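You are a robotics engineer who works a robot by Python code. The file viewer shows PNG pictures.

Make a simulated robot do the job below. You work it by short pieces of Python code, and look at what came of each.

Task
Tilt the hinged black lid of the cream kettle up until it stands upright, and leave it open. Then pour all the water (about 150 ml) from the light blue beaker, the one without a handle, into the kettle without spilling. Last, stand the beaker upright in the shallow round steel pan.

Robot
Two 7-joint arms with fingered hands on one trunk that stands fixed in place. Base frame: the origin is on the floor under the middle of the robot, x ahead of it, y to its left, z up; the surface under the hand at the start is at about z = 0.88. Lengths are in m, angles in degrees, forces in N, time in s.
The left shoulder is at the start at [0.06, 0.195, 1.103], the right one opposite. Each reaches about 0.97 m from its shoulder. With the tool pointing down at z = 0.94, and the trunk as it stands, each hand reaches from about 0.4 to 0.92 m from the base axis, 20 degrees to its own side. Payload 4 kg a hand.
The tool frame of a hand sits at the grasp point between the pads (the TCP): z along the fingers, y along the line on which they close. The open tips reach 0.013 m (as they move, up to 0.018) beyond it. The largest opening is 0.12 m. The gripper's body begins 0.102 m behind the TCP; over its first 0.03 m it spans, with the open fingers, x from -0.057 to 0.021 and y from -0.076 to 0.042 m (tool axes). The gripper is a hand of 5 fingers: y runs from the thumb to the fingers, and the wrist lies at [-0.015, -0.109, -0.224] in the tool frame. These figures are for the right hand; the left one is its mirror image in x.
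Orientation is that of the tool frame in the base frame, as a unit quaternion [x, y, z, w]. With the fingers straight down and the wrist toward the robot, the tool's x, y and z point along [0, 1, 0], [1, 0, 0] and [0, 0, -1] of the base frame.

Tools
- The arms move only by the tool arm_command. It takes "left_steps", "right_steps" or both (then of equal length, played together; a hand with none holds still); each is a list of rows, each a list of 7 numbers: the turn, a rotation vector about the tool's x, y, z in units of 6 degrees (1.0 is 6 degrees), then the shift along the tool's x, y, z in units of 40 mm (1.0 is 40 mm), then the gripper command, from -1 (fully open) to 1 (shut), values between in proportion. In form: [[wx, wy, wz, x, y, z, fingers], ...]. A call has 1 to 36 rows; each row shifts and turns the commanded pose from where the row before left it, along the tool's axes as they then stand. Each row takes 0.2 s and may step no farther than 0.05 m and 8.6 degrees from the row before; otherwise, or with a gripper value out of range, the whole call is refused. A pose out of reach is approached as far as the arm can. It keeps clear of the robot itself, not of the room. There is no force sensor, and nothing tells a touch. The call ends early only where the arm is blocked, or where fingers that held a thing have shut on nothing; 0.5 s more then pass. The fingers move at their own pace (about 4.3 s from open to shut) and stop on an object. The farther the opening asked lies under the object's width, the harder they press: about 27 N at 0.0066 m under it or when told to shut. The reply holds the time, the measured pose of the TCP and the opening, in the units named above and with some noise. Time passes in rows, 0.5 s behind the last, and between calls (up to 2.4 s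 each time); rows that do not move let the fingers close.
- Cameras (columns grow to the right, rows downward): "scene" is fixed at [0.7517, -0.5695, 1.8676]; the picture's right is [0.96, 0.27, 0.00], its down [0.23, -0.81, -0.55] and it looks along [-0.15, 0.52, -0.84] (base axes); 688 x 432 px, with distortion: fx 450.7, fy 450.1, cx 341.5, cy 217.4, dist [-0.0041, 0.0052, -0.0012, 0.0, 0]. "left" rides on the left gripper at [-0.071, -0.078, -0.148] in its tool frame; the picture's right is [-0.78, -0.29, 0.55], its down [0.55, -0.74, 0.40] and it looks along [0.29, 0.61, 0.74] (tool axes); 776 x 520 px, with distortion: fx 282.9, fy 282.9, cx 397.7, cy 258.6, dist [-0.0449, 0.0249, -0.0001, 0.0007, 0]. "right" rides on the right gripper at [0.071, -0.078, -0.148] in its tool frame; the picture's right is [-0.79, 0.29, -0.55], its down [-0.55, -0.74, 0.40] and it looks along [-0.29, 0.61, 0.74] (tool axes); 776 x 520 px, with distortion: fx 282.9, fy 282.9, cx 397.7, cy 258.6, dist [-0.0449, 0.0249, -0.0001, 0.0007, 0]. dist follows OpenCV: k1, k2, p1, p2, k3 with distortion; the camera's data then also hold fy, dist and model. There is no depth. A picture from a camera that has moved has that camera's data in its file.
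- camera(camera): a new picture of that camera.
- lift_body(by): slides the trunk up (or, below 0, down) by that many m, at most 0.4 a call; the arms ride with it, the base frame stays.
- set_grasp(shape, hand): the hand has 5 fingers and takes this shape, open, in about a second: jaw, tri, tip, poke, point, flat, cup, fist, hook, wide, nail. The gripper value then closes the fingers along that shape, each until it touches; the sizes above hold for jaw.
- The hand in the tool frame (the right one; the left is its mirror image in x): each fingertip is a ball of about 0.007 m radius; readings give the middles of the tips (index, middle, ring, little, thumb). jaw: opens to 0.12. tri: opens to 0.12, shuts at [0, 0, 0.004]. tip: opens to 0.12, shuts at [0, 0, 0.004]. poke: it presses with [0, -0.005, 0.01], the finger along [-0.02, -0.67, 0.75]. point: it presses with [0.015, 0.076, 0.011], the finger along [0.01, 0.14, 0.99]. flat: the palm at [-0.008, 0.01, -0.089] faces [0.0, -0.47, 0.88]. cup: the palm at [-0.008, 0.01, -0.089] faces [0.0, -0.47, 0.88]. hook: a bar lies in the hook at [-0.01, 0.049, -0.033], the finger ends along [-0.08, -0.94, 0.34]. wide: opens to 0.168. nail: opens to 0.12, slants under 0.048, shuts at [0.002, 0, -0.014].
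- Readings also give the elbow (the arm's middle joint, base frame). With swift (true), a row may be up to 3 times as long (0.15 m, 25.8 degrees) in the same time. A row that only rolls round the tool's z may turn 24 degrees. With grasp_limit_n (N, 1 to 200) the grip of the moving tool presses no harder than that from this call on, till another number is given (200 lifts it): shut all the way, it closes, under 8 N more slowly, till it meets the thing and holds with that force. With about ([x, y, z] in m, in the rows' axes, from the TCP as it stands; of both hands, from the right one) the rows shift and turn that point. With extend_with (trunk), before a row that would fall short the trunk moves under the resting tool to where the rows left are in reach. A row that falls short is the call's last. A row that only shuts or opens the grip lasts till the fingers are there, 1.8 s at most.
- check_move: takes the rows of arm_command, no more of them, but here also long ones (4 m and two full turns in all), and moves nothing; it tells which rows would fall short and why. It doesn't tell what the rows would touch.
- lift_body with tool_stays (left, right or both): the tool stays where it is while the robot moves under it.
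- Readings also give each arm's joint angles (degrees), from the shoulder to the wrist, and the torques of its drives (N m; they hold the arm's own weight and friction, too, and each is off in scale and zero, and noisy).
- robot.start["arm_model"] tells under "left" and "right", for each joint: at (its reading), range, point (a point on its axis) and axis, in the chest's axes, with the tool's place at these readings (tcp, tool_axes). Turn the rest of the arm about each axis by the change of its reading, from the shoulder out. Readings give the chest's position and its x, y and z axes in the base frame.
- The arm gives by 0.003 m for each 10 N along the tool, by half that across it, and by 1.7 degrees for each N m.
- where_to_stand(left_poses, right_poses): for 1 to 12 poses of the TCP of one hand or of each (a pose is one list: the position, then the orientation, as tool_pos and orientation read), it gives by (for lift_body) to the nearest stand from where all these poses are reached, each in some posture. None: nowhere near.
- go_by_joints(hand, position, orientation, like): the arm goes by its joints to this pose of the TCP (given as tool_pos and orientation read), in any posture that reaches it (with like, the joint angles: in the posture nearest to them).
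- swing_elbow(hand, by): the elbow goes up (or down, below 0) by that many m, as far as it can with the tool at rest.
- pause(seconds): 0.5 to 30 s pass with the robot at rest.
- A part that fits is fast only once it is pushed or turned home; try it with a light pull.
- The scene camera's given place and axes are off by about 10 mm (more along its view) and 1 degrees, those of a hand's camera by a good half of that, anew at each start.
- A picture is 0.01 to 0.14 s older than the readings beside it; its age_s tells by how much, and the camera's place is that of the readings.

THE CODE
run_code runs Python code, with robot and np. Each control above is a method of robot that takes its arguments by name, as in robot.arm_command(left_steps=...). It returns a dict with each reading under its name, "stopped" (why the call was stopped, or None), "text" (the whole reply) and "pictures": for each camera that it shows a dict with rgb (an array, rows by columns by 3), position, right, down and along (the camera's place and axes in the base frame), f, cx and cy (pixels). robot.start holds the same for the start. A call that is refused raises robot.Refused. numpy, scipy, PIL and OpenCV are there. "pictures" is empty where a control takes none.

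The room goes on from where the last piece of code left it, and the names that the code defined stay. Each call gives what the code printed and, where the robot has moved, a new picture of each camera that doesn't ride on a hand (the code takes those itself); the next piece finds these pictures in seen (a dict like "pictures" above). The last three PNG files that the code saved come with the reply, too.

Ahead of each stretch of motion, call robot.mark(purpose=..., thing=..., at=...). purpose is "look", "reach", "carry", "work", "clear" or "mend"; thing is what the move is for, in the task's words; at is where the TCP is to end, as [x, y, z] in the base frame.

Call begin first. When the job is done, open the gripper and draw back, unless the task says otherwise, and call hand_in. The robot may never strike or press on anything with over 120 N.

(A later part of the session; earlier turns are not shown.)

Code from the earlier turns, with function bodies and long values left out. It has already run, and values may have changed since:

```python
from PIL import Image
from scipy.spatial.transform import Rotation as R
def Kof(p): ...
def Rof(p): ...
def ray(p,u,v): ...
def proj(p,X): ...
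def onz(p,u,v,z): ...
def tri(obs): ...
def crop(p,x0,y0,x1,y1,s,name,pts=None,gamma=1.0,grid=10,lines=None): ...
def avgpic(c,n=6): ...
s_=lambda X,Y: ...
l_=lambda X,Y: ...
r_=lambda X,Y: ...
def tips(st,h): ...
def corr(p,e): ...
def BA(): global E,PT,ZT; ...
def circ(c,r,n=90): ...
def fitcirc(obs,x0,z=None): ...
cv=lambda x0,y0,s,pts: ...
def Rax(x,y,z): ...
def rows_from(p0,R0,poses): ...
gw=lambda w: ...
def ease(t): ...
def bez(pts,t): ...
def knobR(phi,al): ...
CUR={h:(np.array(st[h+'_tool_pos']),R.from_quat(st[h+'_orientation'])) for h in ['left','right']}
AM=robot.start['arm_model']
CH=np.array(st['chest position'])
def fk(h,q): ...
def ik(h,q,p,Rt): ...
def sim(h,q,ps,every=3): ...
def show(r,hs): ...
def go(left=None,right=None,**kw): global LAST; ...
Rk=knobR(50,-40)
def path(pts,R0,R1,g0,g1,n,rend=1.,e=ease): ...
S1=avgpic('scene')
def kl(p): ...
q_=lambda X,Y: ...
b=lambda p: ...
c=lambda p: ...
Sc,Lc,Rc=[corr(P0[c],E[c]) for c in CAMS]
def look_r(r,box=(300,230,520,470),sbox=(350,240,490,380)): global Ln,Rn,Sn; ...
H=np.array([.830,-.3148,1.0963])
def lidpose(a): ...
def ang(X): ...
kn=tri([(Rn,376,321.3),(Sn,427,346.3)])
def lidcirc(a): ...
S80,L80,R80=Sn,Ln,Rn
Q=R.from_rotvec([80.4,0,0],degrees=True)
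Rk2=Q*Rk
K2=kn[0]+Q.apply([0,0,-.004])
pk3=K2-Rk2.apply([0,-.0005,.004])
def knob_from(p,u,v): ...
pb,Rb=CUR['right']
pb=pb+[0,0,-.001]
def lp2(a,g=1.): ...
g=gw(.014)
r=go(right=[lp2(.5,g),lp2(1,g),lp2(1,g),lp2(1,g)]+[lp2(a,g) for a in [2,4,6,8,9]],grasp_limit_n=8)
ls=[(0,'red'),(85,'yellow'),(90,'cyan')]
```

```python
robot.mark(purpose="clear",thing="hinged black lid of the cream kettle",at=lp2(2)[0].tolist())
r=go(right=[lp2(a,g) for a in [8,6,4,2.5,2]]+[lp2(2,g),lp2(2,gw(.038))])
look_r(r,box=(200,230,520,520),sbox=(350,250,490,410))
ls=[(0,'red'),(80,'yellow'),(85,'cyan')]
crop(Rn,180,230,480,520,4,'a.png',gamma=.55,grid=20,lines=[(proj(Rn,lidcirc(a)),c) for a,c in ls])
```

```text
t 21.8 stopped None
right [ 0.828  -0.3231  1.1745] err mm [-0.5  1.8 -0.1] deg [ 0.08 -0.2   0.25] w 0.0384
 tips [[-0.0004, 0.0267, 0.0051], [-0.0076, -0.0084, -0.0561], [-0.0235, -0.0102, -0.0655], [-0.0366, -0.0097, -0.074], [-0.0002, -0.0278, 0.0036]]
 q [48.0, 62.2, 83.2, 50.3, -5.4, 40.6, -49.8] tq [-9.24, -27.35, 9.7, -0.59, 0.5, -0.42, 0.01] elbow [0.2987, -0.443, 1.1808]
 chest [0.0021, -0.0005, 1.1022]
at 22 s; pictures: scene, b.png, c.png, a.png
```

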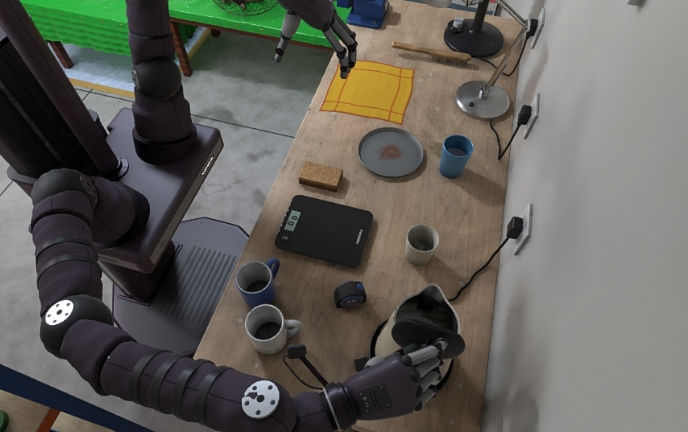

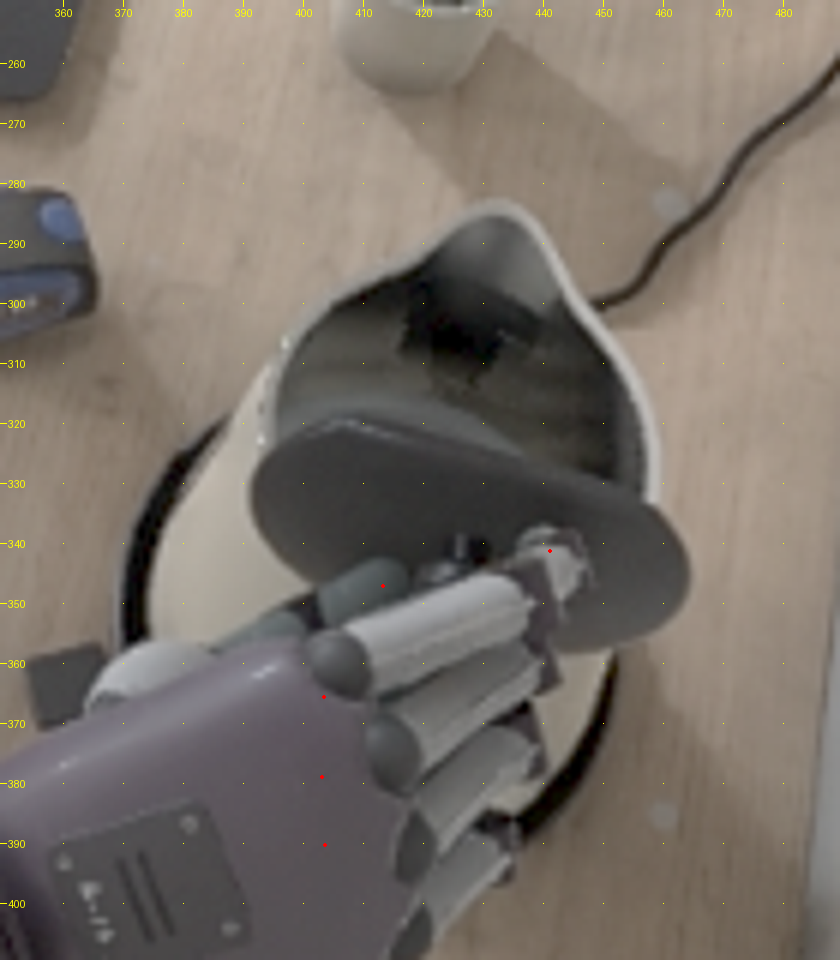

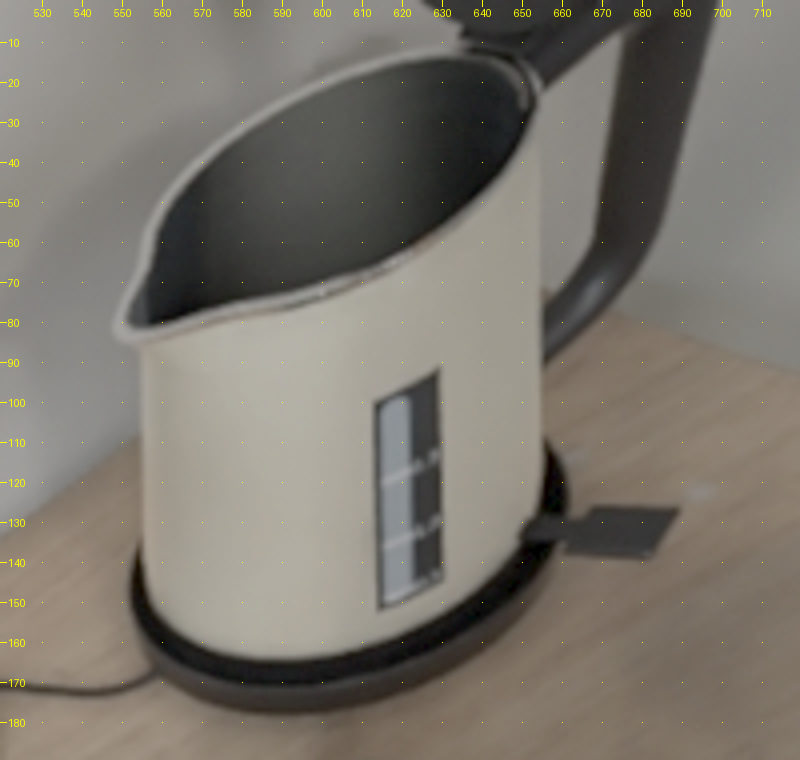

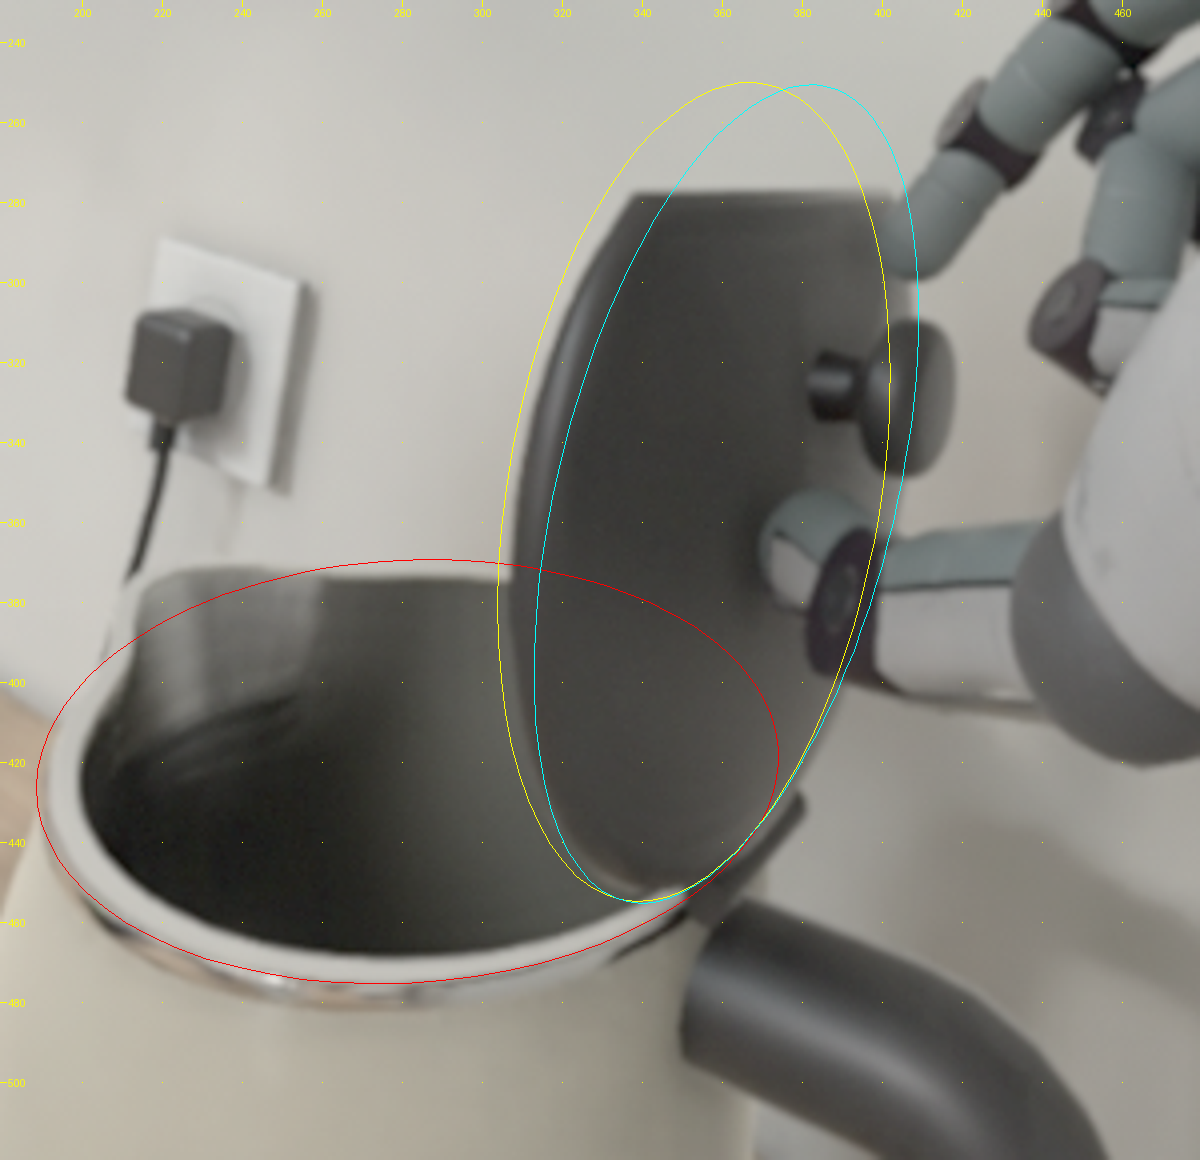

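```python
a=lambda p:(Sc,cv(345,115,9,p)); b=lambda p:(Lc,cv(345,235,7,p)); c=lambda p:(Rc,cv(0,10,6,p))
o_rim=lambda:[a([(880,262),(920,196),(1000,171),(1100,197),(1160,290),(1125,360),(1040,383),(930,350)]),b([(103,240),(125,300),(170,316),(245,280),(289,180),(262,120)]),c([(654,108),(740,68),(880,108),(985,172),(1022,240),(950,295),(800,260),(700,190)])]
o_bot=lambda:[a([(846,495),(880,550),(960,577),(1025,552)]),b([(345,391),(400,365),(426,300)]),c([(785,470),(850,515),(940,536),(1000,520)])]
o_pan=lambda:[a([(117,300),(190,172),(390,107),(600,170),(707,340),(620,510),(430,560),(200,478)]),b([(500,456),(350,515),(262,650),(660,520),(740,720),(690,925)]),c([(5,294),(300,347),(600,470),(795,700),(700,840),(450,892),(5,815)])]
print(fitcirc(o_rim(),[.86,.3,1,.04]),fitcirc(o_bot(),[.86,.3,.88,.03],ZT+.002),fitcirc(o_pan(),[.7,.3,.9,.09]),sep='\n')
def sideR(psi,be):
    psi,be=np.radians([psi,be]); z=np.array([np.cos(psi)*np.cos(be),np.sin(psi)*np.cos(be),-np.sin(be)]); y=np.array([-np.sin(psi),np.cos(psi),0]); return Rax(np.cross(y,z),y,z)
KC=np.array([.831,-.2527,1.094])
def plan(psi0,be,psi1,dl,psi2,hg=.07):
    Rg_=sideR(psi0,be); pg=np.array([.838,.292,ZT+hg]); pre=pg-Rg_.apply([0,0,.09])
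    A=path([CUR['left'][0],pre-Rg_.apply([0,0,.1])+[0,0,.08],pre],CUR['left'][1],Rg_,-1,-1,22,rend=.9)+path([pre,pg],Rg_,Rg_,-1,-1,4)
    d=np.array([np.cos(np.radians(dl)),np.sin(np.radians(dl)),0]); R1_=sideR(psi1,be); lip=d*.038+[0,0,.101-hg]
    def pp(t,h): 
        Q=R.from_rotvec(np.cross([0,0,1],d)*t,degrees=True); return (KC-d*.02+[0,0,h]-Q.apply(lip),Q*R1_,1)
    B=path([pg,pg+[0,0,.3],pp(0,.13)[0]],Rg_,R1_,1,1,10)+[pp(t,np.interp(t,[0,50,90],[.13,.06,.03])) for t in range(10,121,10)]
    R2_=sideR(psi2,be); pp_=np.array([.663,.303,ZT+.004+hg])
    C=[pp(t,np.interp(t,[0,50,90],[.13,.06,.03])) for t in range(90,-1,-30)]+path([pp(0,.13)[0],pp_+[0,0,.25],pp_],R1_,R2_,1,1,10)
    return A,B,C
for args in [(-25,12,-50,-95,-25)]:
    A,B,C=plan(*args); print(args); sim('left',r['left_joint angles'],A+B+C)
    print(robot.check_move(left_steps=rows_from(*CUR['left'],(A+B+C)[1::2]))['text'])
```

```text
(array([0.8396, 0.2917, 0.982 , 0.0401]), np.float64(0.003508725562433368))
(array([0.8391, 0.2912, 0.8834, 0.0318]), np.float64(0.001104594079587743))
(array([0.6656, 0.303 , 0.8937, 0.0943]), np.float64(0.0017144217178026305))
(-25, 12, -50, -95, -25)
0 [0.508 0.114 1.3  ] [-36.  -1.   2. 101. -41.  65.  45.] elbow [0.08 0.3  1.44] wrist [0.4  0.13 1.52] 0.0
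3 [0.525 0.14  1.276] [-33.  -5.  -1. 109. -43.  53.  52.] elbow [0.06 0.32 1.44] wrist [0.4  0.17 1.49] 0.0
6 [0.558 0.188 1.23 ] [-25. -10.  -6. 122. -53.  31.  70.] elbow [0.04 0.33 1.43] wrist [0.39 0.24 1.41] 0.0
9 [0.601 0.245 1.17 ] [ -46.   -9.  -56.  128. -151.    6.  167.] elbow [0.06 0.36 1.42] wrist [0.4  0.3  1.31] 0.0
12 [0.652 0.296 1.103] [ -94.  -40. -102.  128. -164.   34.  169.] elbow [0.11 0.5  1.27] wrist [0.42 0.33 1.19] 0.0
15 [0.702 0.329 1.037] [-100.  -84.  -97.  121. -164.   52.  149.] elbow [0.15 0.53 1.02] wrist [0.46 0.35 1.09] 0.02
18 [0.742 0.334 0.988] [-104.  -84. -107.  113. -164.   52.  171.] elbow [0.18 0.52 1.01] wrist [0.5  0.34 1.02] 0.02
21 [0.758 0.329 0.97 ] [-106.  -84. -109.  109. -164.   51.  172.] elbow [0.19 0.51 1.01] wrist [0.52 0.35 1.01] 0.02
24 [0.826 0.298 0.954] [-118.  -84. -111.   94. -164.   48.  172.] elbow [0.26 0.48 1.02] wrist [0.59 0.33 1.01] 0.02
27 [0.838 0.285 1.016] [-122.  -84. -108.   94. -164.   47.  172.] elbow [0.27 0.47 1.03] wrist [0.6  0.3  1.04] 0.02
30 [0.837 0.117 1.182] [-129.  -71. -102.   98. -162.   54.  164.] elbow [0.3  0.46 1.12] wrist [0.59 0.25 1.19] 0.02
33 [ 0.836 -0.13   1.199] [-129.  -79. -102.  103. -163.   71.  164.] elbow [0.31 0.45 1.08] wrist [0.57 0.21 1.14] 0.02
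36 [ 0.836 -0.19   1.186] [-129.  -81. -104.  105. -164.   79.  157.] elbow [0.31 0.44 1.06] wrist [0.57 0.2  1.12] 0.02
39 [ 0.837 -0.184  1.169] [-129.  -79. -104.  107. -161.   90.  129.] elbow [0.31 0.45 1.07] wrist [0.56 0.19 1.13] 0.02
42 [ 0.836 -0.191  1.164] [-129.  -80. -106.  109. -162.  105.  103.] elbow [0.31 0.45 1.07] wrist [0.55 0.18 1.12] 0.02
45 [ 0.835 -0.209  1.167] [-129.  -83. -108.  109. -164.  115.   78.] elbow [0.31 0.44 1.05] wrist [0.55 0.17 1.09] 0.02
48 [ 0.835 -0.202  1.162] [-129.  -84. -101.  109. -164.  115.   75.] elbow [0.31 0.44 1.05] wrist [0.55 0.18 1.13] 0.02
51 [ 0.836 -0.195  1.193] [-129.  -84.  -94.  106. -164.   84.  151.] elbow [0.31 0.44 1.05] wrist [0.56 0.2  1.17] 0.02
54 [ 0.79  -0.064  1.191] [-129.  -80.  -99.  108. -164.   73.  161.] elbow [0.31 0.45 1.07] wrist [0.55 0.19 1.16] 0.02
57 [0.702 0.191 1.133] [-115.  -70. -100.  126. -164.   63.  170.] elbow [0.23 0.5  1.11] wrist [0.46 0.23 1.16] 0.02
60 [0.663 0.302 0.973] [ -95.  -84. -113.  130. -164.   61.  172.] elbow [0.13 0.53 1.01] wrist [0.42 0.31 1.  ] 0.02
61 [0.663 0.303 0.955] [ -95.  -84. -115.  130. -164.   62.  172.] elbow [0.12 0.53 1.  ] wrist [0.41 0.31 0.99] 0.02
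left hand would fall short: row 8, 9, 10, 11, 12, 13, 14, 15, 16, 17, 18, 19, 20, 21, 22, 23, 24, 25, 26, 27, 28, 29, 30, 31 (row 8: joint 2, 5 at its end (1 is at the shoulder); short by 0.03 m and 6.0 degrees; another posture of the arm reaches the last pose; with extend_with the robot looks for a place from which the rows are in reach)
left fingertips at the last pose, as now bent (base frame): [[0.696, 0.361, 0.96], [0.693, 0.363, 0.944], [0.686, 0.367, 0.928], [0.667, 0.377, 0.917], [0.635, 0.242, 0.955]]
at 22 s; pictures: scene
```

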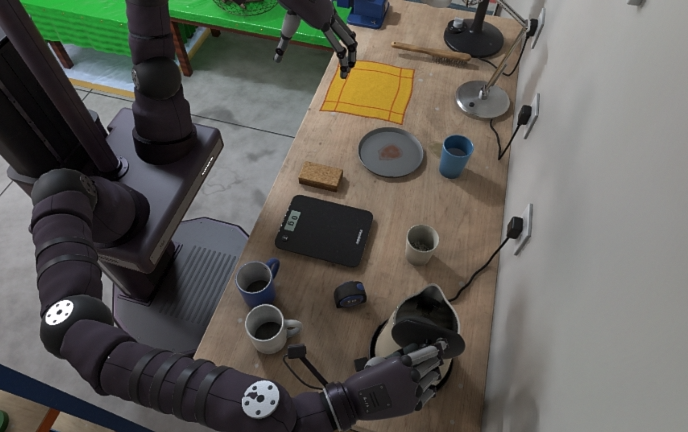

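```python
def rodr(a,th):
    Kx=np.array([[0,-a[2],a[1]],[a[2],0,-a[0]],[-a[1],a[0],0]]); return np.eye(3)+np.sin(th)*Kx+(1-np.cos(th))*Kx@Kx
AMn={h:{k:np.array(v) for k,v in AM[h].items()} for h in AM}
for h in AMn: AMn[h]['axis']=AMn[h]['axis']/np.linalg.norm(AMn[h]['axis'],axis=1)[:,None]
def fk(h,q):
    m=AMn[h]; Rm=np.eye(3); t=np.zeros(3); pts=np.zeros((7,3));axs=np.zeros((7,3)); th=np.radians(np.array(q)-m['at'])
    for i in range(7):
        p=Rm@m['point'][i]+t; a=Rm@m['axis'][i]; pts[i]=p+CH;axs[i]=a
        Q=rodr(a,th[i]); Rm=Q@Rm; t=Q@(t-p)+p
    return Rm@m['tcp']+t+CH, R.from_matrix(Rm@m['tool_axes'].T), pts,axs
def ikfull(h,q,p,Rt):
    for k in range(3):
        q,pts,e=ik(h,q,p,Rt)
        if e<2e-4: break
    return q,pts,e
rg=AMn['left']['range']; rng=np.random.default_rng(0); q0=np.array(r['left_joint angles'])
def track(q,ps,h='left'):
    Qs=[];El=[]
    for p,Rt,g in ps:
        q,pts,e=ik(h,q,p,Rt)
        if e>1e-3: return None,len(Qs)
        Qs.append(q);El.append(pts[3])
    return np.array(Qs),np.array(El)
A,B,C=plan(-25,12,-50,-95,-25)
res=[]
for k in range(150):
    q,pts,e=ikfull('left',rng.uniform(rg[:,0]*.8,rg[:,1]*.8),*A[21][:2])
    if e>2e-4: continue
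    Qs,El=track(q,A[21:]+B+C)
    if Qs is None: continue
    mg=np.minimum(Qs-rg[:,0],rg[:,1]-Qs).min(0)
    res.append((np.abs(q-q0).max(),q,pts[3],mg,np.abs(np.diff(Qs,axis=0)).sum(),El[:,2].min()))
for x in sorted(res,key=lambda x:x[0])[:40]: print(round(x[0]),x[1].round(0),x[2].round(2),'margin',x[3].round(0),'travel',round(x[4]),round(x[5],2))
```

```text
121 [-35. 111. -88. 106.  12. -56. 161.] [0.35 0.   1.04] margin [58.  7. 51. 18. 83. 47.  0.] travel 1243 1.03
122 [-35.  94. -76. 106.  10. -57. 142.] [0.37 0.02 1.13] margin [57. 20. 62. 18. 94. 47. 13.] travel 1136 1.1
at 22 s; pictures: none, as the robot has not moved
```

```python
def sols(p,Rt,n=60,h='left'):
    out=[]
    for k in range(n):
        q,pts,e=ikfull(h,np.clip(np.array([-20,30,0,90,0,-40,60])+rng.normal(0,1,7)*[40,30,60,10,50,20,50],rg[:,0],rg[:,1]),p,Rt)
        if e<2e-4: out.append((q,pts[3]))
    return sorted(out,key=lambda x:x[1][1])
for nm,ps in [('pre',A[21]),('grasp',A[-1]),('over',B[9]),('t60',B[15]),('t120',B[-1]),('place',C[-1])]:
    print(nm,ps[0]); last=-9
    for q,el in sols(*ps[:2]):
        if q[5]<0 and q[1]>0 and el[1]-last>.05: print('  ',q.round(0),el.round(2)); last=el[1]
```

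```text
pre [0.7582 0.3292 0.9701]
   [-31.  74. -60. 106.   8. -57. 117.] [0.37 0.08 1.23]
   [-26.  64. -50. 107.   7. -57. 104.] [0.37 0.13 1.27]
   [-19.  55. -39. 107.   6. -56.  91.] [0.36 0.19 1.3 ]
   [-10.  49. -26. 107.   5. -56.  80.] [0.34 0.24 1.31]
   [  7.  43.  -5. 107.   5. -55.  64.] [0.32 0.31 1.31]
   [ 22.  42.  13. 107.   4. -54.  52.] [0.31 0.36 1.3 ]
   [ 72. 118. 113. 106.  12. -48. -70.] [0.19 0.42 0.86]
   [ 63.  62.  68. 107.   6. -51.   4.] [0.23 0.5  1.15]
grasp [0.838  0.292  0.9514]
   [-32. 114. -92.  88.  15. -41. 161.] [0.35 0.02 1.02]
   [-28.  79. -58.  88.  15. -44. 112.] [0.38 0.08 1.19]
   [-21.  68. -42.  88.  14. -45.  93.] [0.38 0.14 1.24]
   [-13.  60. -29.  88.  13. -46.  80.] [0.38 0.19 1.26]
   [ -3.  56. -14.  88.  12. -47.  67.] [0.37 0.25 1.27]
   [  8.  53.   2.  89.  11. -48.  55.] [0.36 0.3  1.26]
   [ 26.  54.  26.  89.   9. -48.  36.] [0.34 0.37 1.23]
   [ 39.  60.  46.  89.   7. -48.  20.] [0.32 0.42 1.19]
over [ 0.8361 -0.1949  1.193 ]
   [-64.  90. -82.  72. -25. -17. 172.] [ 0.25 -0.09  1.2 ]
   [-49.  62. -41.  55. 104.  -7.  -3.] [0.29 0.03 1.31]
   [-36.  57. -11.  55.  79. -20.  -2.] [0.32 0.08 1.32]
   [-22.  57.  20.  56.  64. -30. -10.] [0.35 0.13 1.3 ]
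   [ -2.  70.  68.  59.  39. -46. -30.] [0.39 0.19 1.22]
t60 [ 0.8367 -0.1871  1.1639]
   [-50.  66. -44.  45. 131. -23. -86.] [0.29 0.01 1.3 ]
   [-35.  62.  -1.  43.  89. -37. -78.] [0.33 0.06 1.29]
   [-17.  68.  50.  45.  50. -53. -85.] [0.37 0.11 1.25]
t120 [ 0.8334 -0.225   1.1724]
   [ -48.   97. -142.   21. -119.  -42. -162.] [ 0.31 -0.04  1.18]
place [0.663  0.303  0.9554]
   [-45. 115. -79. 123.  19. -65. 161.] [ 0.31 -0.04  1.03]
   [-32.  64. -51. 125.  11. -70. 106.] [0.35 0.1  1.28]
   [-26.  55. -42. 125.   9. -70.  95.] [0.34 0.15 1.31]
   [-17.  47. -31. 125.   7. -70.  84.] [0.33 0.21 1.33]
   [ -5.  42. -18. 126.   6. -70.  74.] [0.32 0.27 1.33]
   [  8.  38.  -3. 126.   4. -69.  64.] [0.3  0.32 1.33]
   [ 26.  37.  16. 126.   3. -68.  52.] [0.28 0.38 1.31]
   [ 51.  43.  44. 127.   2. -66.  34.] [0.24 0.45 1.26]
   [ 84.  89.  88. 126.   4. -57. -28.] [0.13 0.52 0.99]
at 22 s; pictures: none, as the robot has not moved
```

```python
p0,R0_=CUR['right']; pe=np.array([.66,-.46,1.21]); Re=R.from_rotvec([0,0,-15],degrees=True)*R0_
robot.mark(purpose="clear",thing="hinged black lid of the cream kettle",at=pe.tolist())
r=go(right=path([p0,p0+[-.025,-.06,.012],p0+[-.08,-.1,.03],pe],R0_,Re,gw(.042),gw(.06),10))
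Rn=corr(avgpic('right',3),E['right']); Sn=corr(avgpic('scene',3),E['scene'])
ls=[(0,'red'),(82,'yellow')]
crop(Rn,0,0,776,520,2,'a.png',gamma=.7,grid=50,lines=[(proj(Rn,lidcirc(a)),c) for a,c in ls])
crop(Sn,350,250,490,410,6,'b.png',gamma=.55,lines=[(proj(Sn,lidcirc(a)),c) for a,c in ls])
for psi1,dl in [(-50,-95),(-60,-100),(-70,-105)]:
  A,B,C=plan(-25,12,psi1,dl,-25)
  for qs in ([-10,49,-26,107,5,-56,80],[7,43,-5,107,5,-55,64],[22,42,13,107,4,-54,52],[40,47,36,107,4,-54,32]):
    Qs,El=track(qs,A[21:]+B+C)
    if Qs is None: print(psi1,qs,'fail',El); continue
    print(psi1,qs,'over',Qs[14].round(0),'t120',Qs[26].round(0),'end',Qs[-1].round(0),'mg',np.minimum(Qs-rg[:,0],rg[:,1]-Qs).min(0).round(0),'q6',Qs[:,5].max().round(0),round(np.abs(np.diff(Qs,axis=0)).sum()))
```

```text
t 24.8 stopped stopped in row 9 (right hand): the arm was blocked; the commanded pose is now the measured one
right [ 0.7235 -0.4307  1.2041] err mm [63.5 29.3 -5.9] deg [ 0.3  -0.05  3.56] w 0.0586
 tips [[0.0004, 0.0358, 0.0049], [-0.0095, -0.0071, -0.056], [-0.0235, -0.0102, -0.0655], [-0.0366, -0.0097, -0.074], [-0.0003, -0.0367, 0.0033]]
 q [76.1, 51.0, 90.1, 74.4, 6.5, 29.7, -51.7] tq [-6.52, -22.88, 11.13, -2.59, 0.27, -0.42, 0.04] elbow [0.1634, -0.511, 1.2234]
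 chest [0.0009, -0.0016, 1.1027]
t: 24.8
left_tool_pos: [0.5074, 0.1105, 1.3014]
left_orientation: [0.706, 0.708, -0.001, -0.001]
left_width: 0.1198
left_shape: jaw
left_fingertips: [[-0.0059, 0.0667, 0.0049], [0.0108, 0.067, 0.0049], [0.0278, 0.0674, -0.0001], [0.0436, 0.0695, -0.0177], [0.0003, -0.0663, 0.002]]
left_joint angles: [-36.6, -1.2, 2.4, 100.5, -40.5, 65.6, 44.6]
left_joint torques: [-3.27, -7.03, 3.82, -8.75, -1.61, -0.67, 0.07]
left_elbow: [0.0823, 0.2986, 1.4423]
right_tool_pos: [0.7235, -0.4307, 1.2041]
right_orientation: [0.525, 0.691, 0.49, 0.078]
right_width: 0.0586
right_shape: tip
right_fingertips: [[0.0004, 0.0358, 0.0049], [-0.0095, -0.0071, -0.056], [-0.0235, -0.0102, -0.0655], [-0.0366, -0.0097, -0.074], [-0.0003, -0.0367, 0.0033]]
right_joint angles: [76.1, 51.0, 90.1, 74.4, 6.5, 29.7, -51.7]
right_joint torques: [-6.52, -22.88, 11.13, -2.59, 0.27, -0.42, 0.04]
right_elbow: [0.1634, -0.511, 1.2234]
right joints allow a turn about the tool's z of: [150.0, -60.0]
trunk travel left (down, up): [-0.525, 0.065]
chest position: [0.0009, -0.0016, 1.1027]
chest axes: [[1.0, -0.0006, -0.0017], [0.0006, 1.0, 0.0011], [0.0017, -0.0011, 1.0]]
stopped in row 9 (right hand): the arm was blocked; the commanded pose is now the measured one
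-50 [-10, 49, -26, 107, 5, -56, 80] fail 27
-50 [7, 43, -5, 107, 5, -55, 64] fail 25
-50 [22, 42, 13, 107, 4, -54, 52] fail 25
-50 [40, 47, 36, 107, 4, -54, 32] fail 25
-60 [-10, 49, -26, 107, 5, -56, 80] fail 27
-60 [7, 43, -5, 107, 5, -55, 64] fail 27
-60 [22, 42, 13, 107, 4, -54, 52] fail 27
-60 [40, 47, 36, 107, 4, -54, 32] fail 25
-70 [-10, 49, -26, 107, 5, -56, 80] fail 26
-70 [7, 43, -5, 107, 5, -55, 64] fail 26
-70 [22, 42, 13, 107, 4, -54, 52] fail 26
-70 [40, 47, 36, 107, 4, -54, 32] fail 26
at 25 s; pictures: scene, a.png, b.png
```

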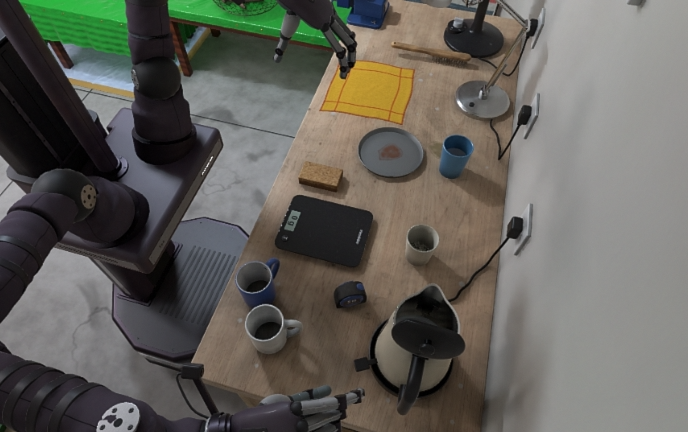

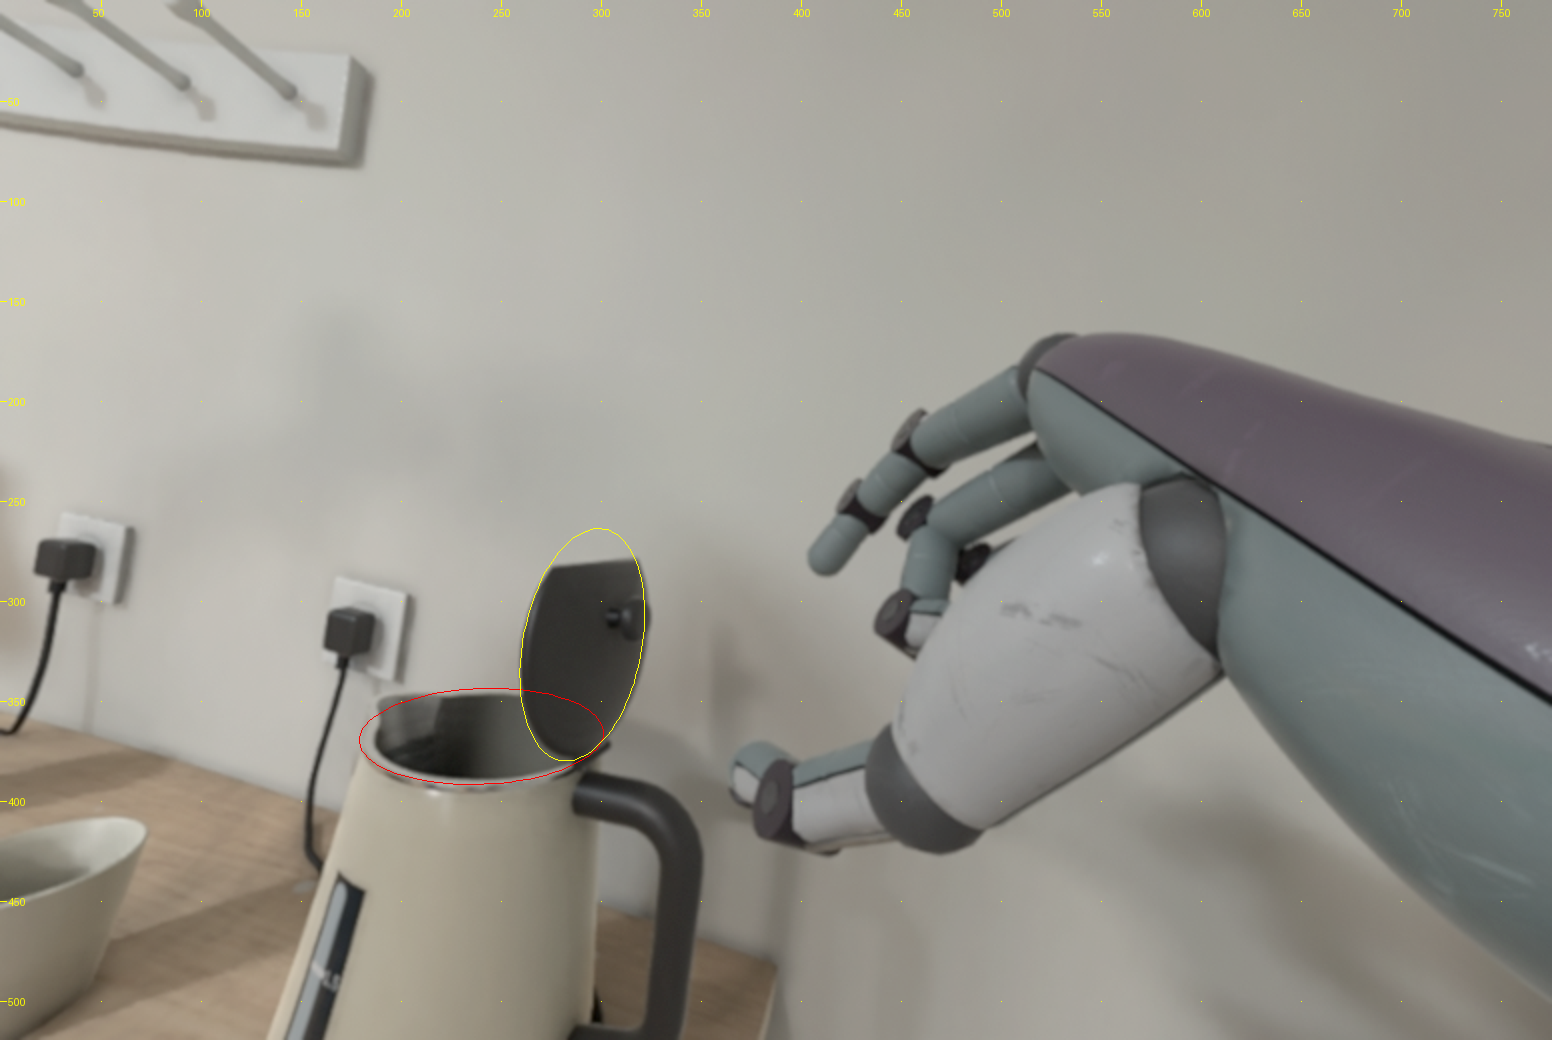

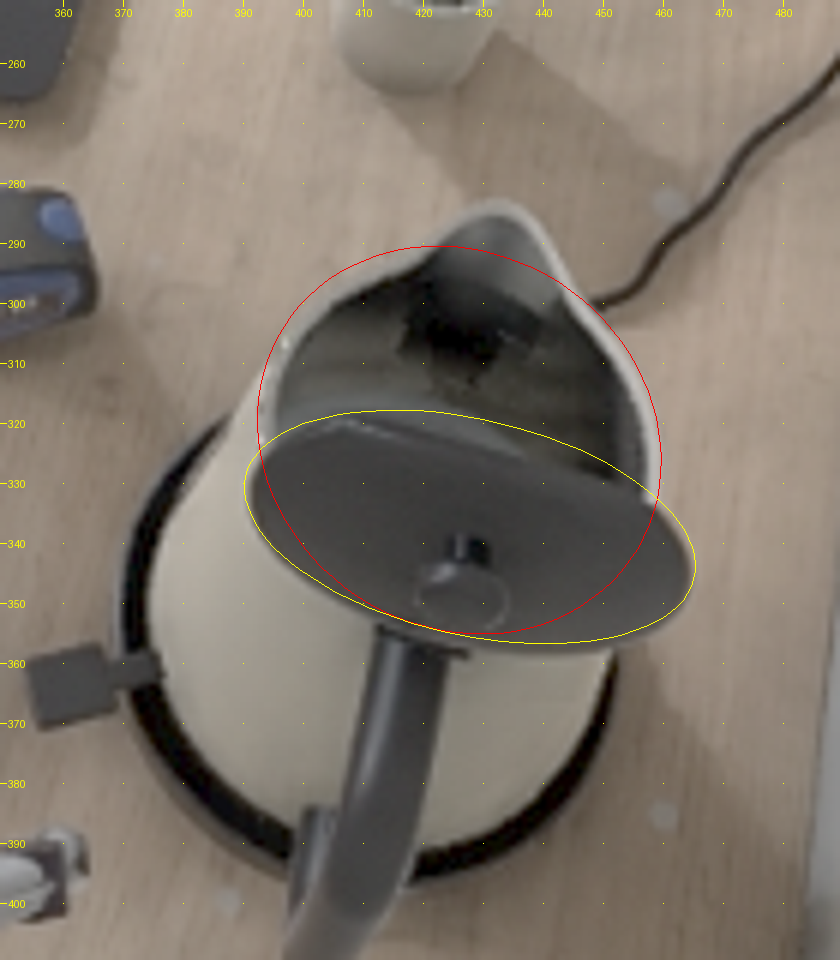

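```python
CUR['right']=(np.array(r['right_tool_pos']),R.from_quat(r['right_orientation']))
for u,v in [(0,366),(0,393),(150,431),(85,431)]: print((u,v),onz(Sc,u,v,1.2),onz(Sc,u,v,.9),onz(Sc,u,v,.4))
q,pts,e=ikfull('right',r['right_joint angles'],pe,Re); print('elbow at aim',pts[3],'now',r['right_elbow'])
for U,V in [(350,55),(338,150),(0,112)]:
    d=ray(Rn,U/2,V/2); print('peg board',Rn['position']+d*(.985-Rn['position'][0])/d[0])
A,B,C=plan(-25,12,-65,-100,-25)
sim('left',[7,43,-5,107,5,-55,64],A[21:]+B,every=1)
im=np.hstack([Sc['rgb'][280:,:220],S1['rgb'][280:,:220],Sn['rgb'][280:,:220]]); Image.fromarray(((im/255)**.6*255).astype(np.uint8)).resize((1980,456),Image.BICUBIC).save('a.png')
```

```text
(0, 366) [ 0.2401 -0.5307  1.2   ] [ 0.0105 -0.5143  0.9   ] [-0.3723 -0.4869  0.4   ]
(0, 393) [ 0.2647 -0.5622  1.2   ] [ 0.0461 -0.5599  0.9   ] [-0.3183 -0.5562  0.4   ]
(150, 431) [ 0.4883 -0.5492  1.2   ] [ 0.3703 -0.5411  0.9   ] [ 0.1737 -0.5276  0.4   ]
(85, 431) [ 0.405  -0.5728  1.2   ] [ 0.2496 -0.5753  0.9   ] [-0.0095 -0.5795  0.4   ]
elbow at aim [ 0.0946 -0.5207  1.2354] now [0.1634, -0.511, 1.2234]
peg board [0.985  0.1244 1.5877]
peg board [0.985  0.1229 1.4999]
peg board [0.985  0.5197 1.4979]
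0 [0.758 0.329 0.97 ] [  7.  43.  -5. 107.   5. -55.  64.] elbow [0.32 0.31 1.31] wrist [0.51 0.32 1.  ] 0.0
1 [0.771 0.323 0.967] [  7.  44.  -5. 104.   6. -54.  63.] elbow [0.33 0.31 1.3 ] wrist [0.52 0.32 1.  ] 0.0
2 [0.798 0.311 0.961] [  5.  48.  -4.  98.   8. -51.  62.] elbow [0.34 0.3  1.29] wrist [0.55 0.31 0.99] 0.0
3 [0.826 0.298 0.954] [  4.  52.  -4.  92.  10. -49.  60.] elbow [0.36 0.28 1.27] wrist [0.58 0.29 0.99] 0.0
4 [0.838 0.292 0.951] [  4.  54.  -4.  89.  12. -48.  59.] elbow [0.36 0.28 1.26] wrist [0.59 0.29 0.98] 0.0
5 [0.838 0.292 0.969] [  4.  51.  -4.  90.  11. -46.  60.] elbow [0.36 0.28 1.28] wrist [0.59 0.29 1.  ] 0.0
6 [0.838 0.285 1.016] [  3.  46.  -4.  91.   8. -41.  60.] elbow [0.34 0.29 1.3 ] wrist [0.59 0.3  1.05] 0.0
7 [0.838 0.26  1.082] [ -0.  39.  -3.  92.   7. -33.  59.] elbow [0.31 0.28 1.34] wrist [0.59 0.29 1.11] 0.0
8 [0.839 0.201 1.143] [ -6.  35.  -4.  90.  10. -26.  56.] elbow [0.29 0.27 1.36] wrist [0.6  0.26 1.18] 0.0
9 [0.839 0.117 1.182] [-14.  35.  -6.  87.  16. -20.  52.] elbow [0.29 0.24 1.37] wrist [0.61 0.2  1.21] 0.0
10 [0.84  0.026 1.199] [-22.  39.  -8.  81.  20. -16.  49.] elbow [0.29 0.2  1.37] wrist [0.62 0.13 1.23] 0.0
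11 [ 0.84  -0.06   1.202] [-28.  44.  -9.  74.  23. -13.  48.] elbow [0.3  0.16 1.36] wrist [0.63 0.06 1.23] 0.0
12 [ 0.841 -0.13   1.199] [-32.  51. -10.  66.  25. -10.  49.] elbow [0.31 0.12 1.34] wrist [0.64 0.01 1.23] 0.0
13 [ 0.841 -0.178  1.195] [-34.  56. -11.  60.  25.  -7.  49.] elbow [0.32 0.09 1.32] wrist [ 0.65 -0.03  1.23] 0.0
14 [ 0.841 -0.196  1.193] [-35.  58. -12.  57.  26.  -6.  50.] elbow [0.32 0.08 1.31] wrist [ 0.65 -0.04  1.22] 0.0
15 [ 0.842 -0.191  1.186] [-41.  60. -24.  56.  26.  -1.  50.] elbow [0.31 0.06 1.31] wrist [ 0.65 -0.04  1.24] 0.0
16 [ 0.843 -0.187  1.18 ] [-46.  63. -34.  54.  25.   3.  50.] elbow [0.3  0.03 1.3 ] wrist [ 0.65 -0.05  1.25] 0.0
17 [ 0.843 -0.185  1.174] [-50.  66. -43.  52.  22.   6.  51.] elbow [0.3  0.01 1.29] wrist [ 0.65 -0.06  1.26] 0.0
18 [ 0.843 -0.185  1.169] [-52.  70. -49.  51.  19.  10.  52.] elbow [ 0.29 -0.01  1.28] wrist [ 0.64 -0.08  1.27] 0.0
19 [ 0.843 -0.186  1.163] [-54.  74. -55.  48.  15.  13.  52.] elbow [ 0.29 -0.02  1.27] wrist [ 0.64 -0.1   1.28] 0.0
20 [ 0.842 -0.188  1.164] [-55.  77. -60.  45.  11.  17.  52.] elbow [ 0.29 -0.03  1.25] wrist [ 0.64 -0.12  1.28] 0.0
21 [ 0.842 -0.192  1.164] [-55.  80. -63.  41.   6.  22.  51.] elbow [ 0.29 -0.04  1.24] wrist [ 0.63 -0.14  1.29] 0.0
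22 [ 0.841 -0.196  1.164] [-54.  84. -66.  35.   1.  27.  50.] elbow [ 0.29 -0.04  1.22] wrist [ 0.63 -0.17  1.29] 0.0
23 [ 0.84  -0.202  1.162] [-52.  87. -67.  28.  -4.  33.  48.] elbow [ 0.3  -0.04  1.2 ] wrist [ 0.62 -0.2   1.28] 0.0
24 [ 0.839 -0.209  1.167] [-46.  86. -40.  19. -41.  41.  50.] elbow [ 0.32 -0.03  1.18] wrist [ 0.62 -0.22  1.28] 0.0
25 [ 0.837 -0.217  1.17 ] [-41.  87.  -0.  16. -87.  49.  48.] elbow [ 0.33 -0.01  1.21] wrist [ 0.61 -0.24  1.27] 0.009
26 [ 0.836 -0.225  1.172] [-42.  87.  -6.  18. -87.  50.  44.] elbow [ 0.32 -0.04  1.12] wrist [ 0.6  -0.25  1.25] 0.02
at 25 s; pictures: a.png
```

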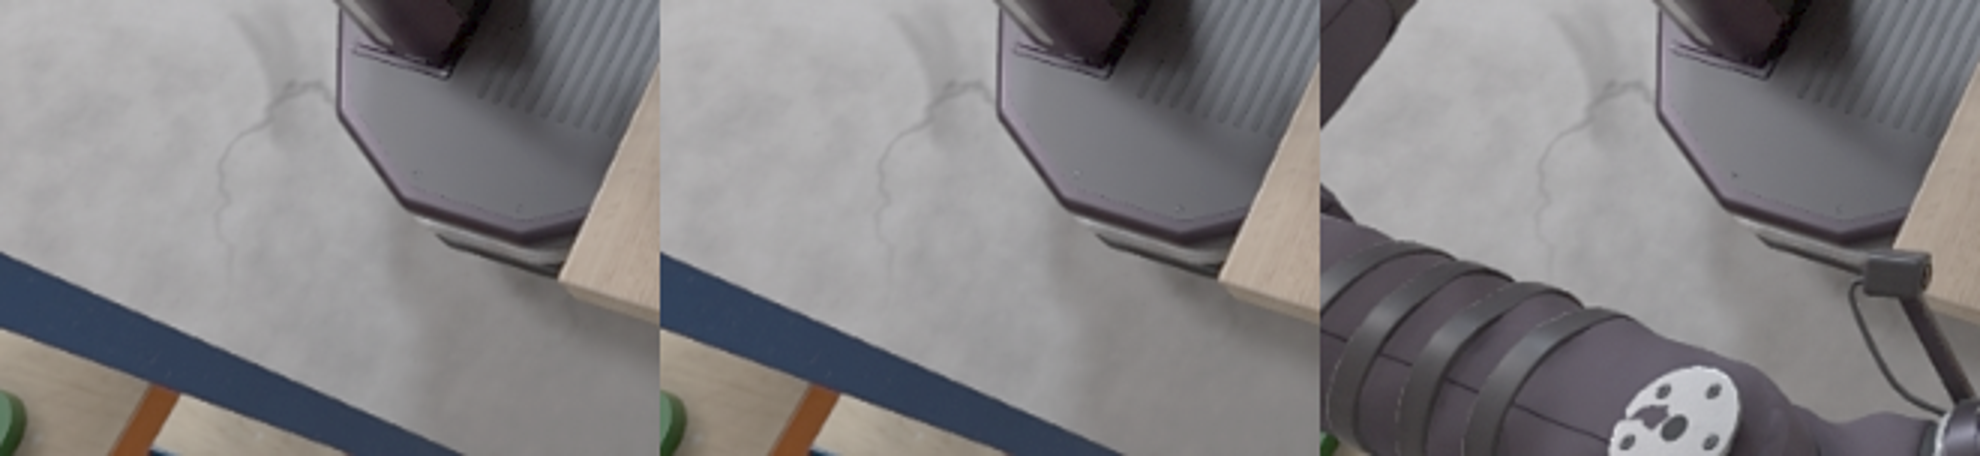

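```python
for psi1,dl in [(-45,-115),(-45,-125),(-50,-120),(-55,-120),(-40,-120),(-50,-130)]:
  A,B,C=plan(-25,10,psi1,dl,-25)
  for qs in ([7,43,-5,107,5,-55,64],[22,42,13,107,4,-54,52],[40,47,36,107,4,-54,32]):
    Qs,El=track(qs,A[21:]+B+C)
    if Qs is None: print(psi1,dl,qs,'fail',El); continue
    print(psi1,dl,qs[0],'over',Qs[14].round(0),'t120',Qs[26].round(0),'end',Qs[-1].round(0),'mg',np.minimum(Qs-rg[:,0],rg[:,1]-Qs).min(0).round(0),'q6',Qs[:,5].max().round(0),round(np.abs(np.diff(Qs,axis=0)).sum()))
```

```text
-45 -115 7 over [-35.  62.  -8.  47.  81. -26.  -4.] t120 [-55.  79. -46.  57.  24. -42. -28.] end [ -3.  42. -16. 126.   5. -72.  74.] mg [ 74.  39. 101.  19.  82.  43.  98.] q6 -25.0 1127
-45 -115 22 over [-26.  62.  15.  48.  66. -33.  -8.] t120 [-46.  70. -22.  59.  14. -45. -44.] end [ 14.  39.   3. 126.   3. -71.  62.] mg [ 83.  48. 125.  19.  98.  44. 110.] q6 -31.0 1051
-45 -115 40 over [-16.  65.  39.  50.  52. -41. -15.] t120 [-35.  66.   1.  61.   5. -47. -59.] end [ 38.  40.  29. 126.   0. -69.  46.] mg [ 87.  52. 108.  19. 112.  46. 113.] q6 -36.0 996
-45 -125 7 over [-34.  64.  -7.  43.  85. -25.  -9.] t120 [-49.  87. -54.  54.  11. -59.  -4.] end [ -4.  43. -18. 126.   5. -72.  75.] mg [80. 31. 93. 19. 78. 43. 97.] q6 -24.0 1276
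-45 -125 22 over [-26.  64.  15.  44.  69. -32. -12.] t120 [-42.  76. -29.  58.  -5. -60. -18.] end [ 13.  39.   2. 126.   3. -71.  62.] mg [ 87.  42. 118.  19.  95.  44. 110.] q6 -31.0 1161
-45 -125 40 over [-17.  67.  39.  45.  53. -39. -18.] t120 [-31.  70.  -4.  61. -20. -58. -32.] end [ 37.  40.  28. 126.   0. -69.  47.] mg [ 87.  48. 108.  19. 111.  46. 125.] q6 -36.0 1065
-50 -120 7 over [-36.  62. -14.  46.  87. -17.  -6.] t120 [-55.  82. -52.  58.  17. -44. -14.] end [ -5.  43. -18. 126.   5. -72.  75.] mg [74. 36. 95. 19. 76. 43. 97.] q6 -16.0 1258
-50 -120 22 over [-26.  61.  11.  47.  70. -25. -10.] t120 [-46.  71. -25.  61.   6. -46. -33.] end [ 14.  39.   2. 126.   3. -71.  62.] mg [ 83.  47. 122.  19.  94.  44. 110.] q6 -25.0 1112
-50 -120 40 over [-15.  64.  37.  48.  55. -33. -18.] t120 [-34.  65.   0.  63.  -3. -46. -50.] end [ 38.  40.  29. 126.   0. -69.  46.] mg [ 87.  53. 109.  19. 108.  46. 122.] q6 -33.0 1029
-55 -120 7 over [-39.  63. -28.  46.  99.  -5.  -8.] t120 [-58.  83. -58.  58.  21. -36. -12.] end [ -1.  42. -14. 126.   5. -72.  73.] mg [71. 35. 89. 19. 65. 43. 99.] q6 -2.0 1453
-55 -120 22 over [-27.  61.   3.  47.  76. -16. -10.] t120 [-48.  70. -28.  60.  12. -39. -36.] end [ 13.  39.   1. 126.   3. -71.  63.] mg [ 81.  48. 119.  19.  88.  44. 109.] q6 -15.0 1164
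-55 -120 40 over [-15.  63.  33.  48.  61. -24. -20.] t120 [-35.  64.  -1.  61.   5. -40. -56.] end [ 38.  40.  28. 126.   0. -69.  46.] mg [ 87.  54. 109.  19. 103.  46. 116.] q6 -24.0 1064
-40 -120 7 over [-35.  64.  -4.  43.  82. -33.  -8.] t120 [-51.  85. -50.  56.  15. -57. -12.] end [ -3.  42. -16. 126.   5. -72.  74.] mg [78. 33. 97. 19. 81. 43. 98.] q6 -29.0 1195
-40 -120 22 over [-27.  65.  18.  44.  66. -40. -10.] t120 [-44.  75. -27.  59.   1. -58. -25.] end [ 14.  39.   3. 126.   3. -71.  62.] mg [ 85.  43. 120.  19.  97.  44. 110.] q6 -34.0 1105
-40 -120 40 over [-18.  68.  41.  45.  50. -47. -16.] t120 [-33.  70.  -4.  62. -12. -57. -39.] end [ 38.  40.  29. 126.   0. -69.  46.] mg [ 87.  48. 106.  19. 114.  46. 125.] q6 -38.0 1023
-50 -130 7 over [-34.  64. -12.  42.  92. -17. -13.] t120 [-47.  89. -58.  51.   9. -61.   4.] end [ -7.  44. -20. 125.   5. -73.  77.] mg [82. 29. 89. 19. 69. 42. 95.] q6 -15.0 1425
-50 -130 22 over [-25.  64.  12.  42.  74. -24. -15.] t120 [-40.  77. -30.  55. -12. -62. -11.] end [ 12.  39.   0. 126.   3. -71.  63.] mg [ 89.  41. 117.  19.  89.  44. 109.] q6 -24.0 1251
-50 -130 40 over [-16.  67.  37.  44.  58. -31. -21.] t120 [-28.  71.  -3.  59. -28. -58. -26.] end [ 37.  40.  27. 126.   0. -69.  47.] mg [ 87.  47. 109.  19. 106.  46. 124.] q6 -31.0 1138
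at 25 s; pictures: none, as the robot has not moved
```

```python
BC=np.array([.8395,.292]); Rgb=sideR(-25,15); pg=np.r_[BC,.949]; preb=pg-Rgb.apply([0,0,.10])+[0,0,.02]
qg,pts,e=ikfull('left',[22,42,13,107,4,-54,52],preb,Rgb); print(qg.round(1),e,preb)
q0=np.array(r['left_joint angles'])
for t in np.linspace(0,1,11):
    x,Rx,pts,axs=fk('left',q0+(qg-q0)*t); tp=x+Rx.apply(np.array(r['left_fingertips']))
    print(round(t,1),x.round(3),'tips max x',tp[:,0].max().round(3),'max y',tp[:,1].max().round(3),'min z',tp[:,2].min().round(3),'wrist',pts[5].round(2),'el',pts[3].round(2),axs[5].round(2))
A,B,C=plan(-25,15,-45,-115,-25)
Qs,El=track(qg,A[21:]+B+C); print(Qs[::3].round(0))
```

```text
[ 20.3  36.6  12.2 108.4   8.7 -48.6  48.8] 1.99222375646687e-06 [0.752  0.3328 0.9949]
0.0 [0.504 0.113 1.304] tips max x 0.573 max y 0.157 min z 1.299 wrist [0.39 0.13 1.53] el [0.08 0.3  1.44] [0.56 0.71 0.42]
0.1 [0.541 0.086 1.268] tips max x 0.611 max y 0.131 min z 1.262 wrist [0.43 0.13 1.49] el [0.1  0.29 1.44] [0.57 0.75 0.32]
0.2 [0.578 0.066 1.234] tips max x 0.647 max y 0.113 min z 1.227 wrist [0.47 0.15 1.44] el [0.13 0.28 1.44] [0.57 0.8  0.22]
0.3 [0.614 0.056 1.203] tips max x 0.681 max y 0.106 min z 1.194 wrist [0.49 0.16 1.4 ] el [0.15 0.28 1.44] [0.53 0.84 0.1 ]
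0.4 [0.649 0.057 1.175] tips max x 0.716 max y 0.111 min z 1.162 wrist [0.52 0.18 1.35] el [0.18 0.28 1.43] [ 0.48  0.88 -0.01]
0.5 [0.684 0.071 1.148] tips max x 0.751 max y 0.129 min z 1.133 wrist [0.53 0.21 1.29] el [0.2  0.28 1.42] [ 0.39  0.91 -0.13]
0.6 [0.716 0.099 1.122] tips max x 0.781 max y 0.162 min z 1.102 wrist [0.54 0.23 1.24] el [0.22 0.29 1.4 ] [ 0.29  0.93 -0.23]
0.7 [0.742 0.141 1.094] tips max x 0.803 max y 0.208 min z 1.069 wrist [0.54 0.26 1.19] el [0.24 0.3  1.39] [ 0.16  0.93 -0.33]
0.8 [0.759 0.196 1.064] tips max x 0.814 max y 0.267 min z 1.034 wrist [0.54 0.28 1.14] el [0.26 0.32 1.37] [ 0.02  0.91 -0.41]
0.9 [0.764 0.261 1.031] tips max x 0.809 max y 0.335 min z 0.996 wrist [0.53 0.31 1.09] el [0.28 0.34 1.35] [-0.14  0.87 -0.47]
1.0 [0.752 0.333 0.995] tips max x 0.786 max y 0.408 min z 0.957 wrist [0.51 0.33 1.04] el [0.29 0.36 1.32] [-0.3   0.8  -0.52]
[[ 20.  40.  12. 107.   8. -50.  49.]
 [ 16.  50.  12.  91.  13. -46.  44.]
 [ 13.  44.  12.  90.  17. -38.  40.]
 [-11.  35.   3.  80.  54. -25.  11.]
 [-25.  53.   7.  56.  77. -30. -14.]
 [-30.  62.   6.  46.  76. -32. -22.]
 [-36.  64.  -5.  49.  57. -37. -23.]
 [-42.  68. -14.  52.  43. -42. -29.]
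 [-47.  72. -23.  55.  31. -45. -39.]
 [-45.  71. -20.  54.  34. -45. -35.]
 [-28.  61.  10.  45.  82. -31. -22.]
 [-26.  41.   3.  78.  64. -33.   5.]
 [ -9.  18.   1. 117.  30. -40.  39.]
 [  8.  33.  -2. 127.   7. -63.  60.]]
at 25 s; pictures: none, as the robot has not moved
```

```python
preb=pg-Rgb.apply([0,0,.12])+[0,0,.025]
qg,pts,e=ikfull('left',qg,preb,Rgb); print(qg.round(1),preb)
robot.mark(purpose="reach",thing="light blue beaker",at=pg.tolist())
r=robot.go_by_joints(hand="left",position=preb.tolist(),orientation=Rgb.as_quat().tolist(),like=qg.tolist())
CUR['left']=(preb,Rgb); show(r,['left']); print(r['text'][-300:])
L2=avgpic('left',4); S2=avgpic('scene',4); st2=r
Ln=corr(L2,E['left']); Sn=corr(S2,E['scene'])
def bl(p): return [(proj(p,circ([*BC,.982],.04)),'red'),(proj(p,circ([*BC,.883],.032)),'red'),(proj(p,circ([.6656,.303,.8937],.0943)),'lime')]
crop(Ln,0,0,776,520,2,'a.png',gamma=.7,grid=50,lines=bl(Ln))
crop(Sn,250,40,500,220,5,'b.png',gamma=.6,lines=bl(Sn),pts=proj(Sn,tips(r,'left')))
```

```text
[ 21.4  33.5  12.2 111.9   7.7 -48.7  50. ] [0.7344 0.341  1.0051]
t 28.9 stopped None
left [0.7348 0.3401 1.0045] err mm [ 0.4 -0.9 -0.6] deg [ 0.28  0.09 -0.01] w 0.1198
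 tips [[-0.0059, 0.0667, 0.0049], [0.0108, 0.067, 0.0049], [0.0278, 0.0674, -0.0001], [0.0436, 0.0695, -0.0177], [0.0003, -0.0663, 0.002]]
 q [21.3, 32.9, 11.9, 112.2, 7.6, -48.5, 50.0] tq [-6.24, -18.65, 4.72, -5.87, -0.93, -1.14, -0.1] elbow [0.2727, 0.3574, 1.3384]
 chest [0.0024, -0.0005, 1.102]
0.3, 74.7, 6.7, 29.5, -51.7]
right_joint torques: [-6.38, -23.41, 11.58, -2.26, 0.34, -0.34, 0.04]
right_elbow: [0.1593, -0.5107, 1.2248]
trunk travel left (down, up): [-0.525, 0.065]
chest position: [0.0024, -0.0005, 1.102]
chest axes: [[1.0, 0.0, -0.002], [0.0, 1.0, 0.0007], [0.002, -0.0007, 1.0]]
at 29 s; pictures: scene, a.png, b.png
```

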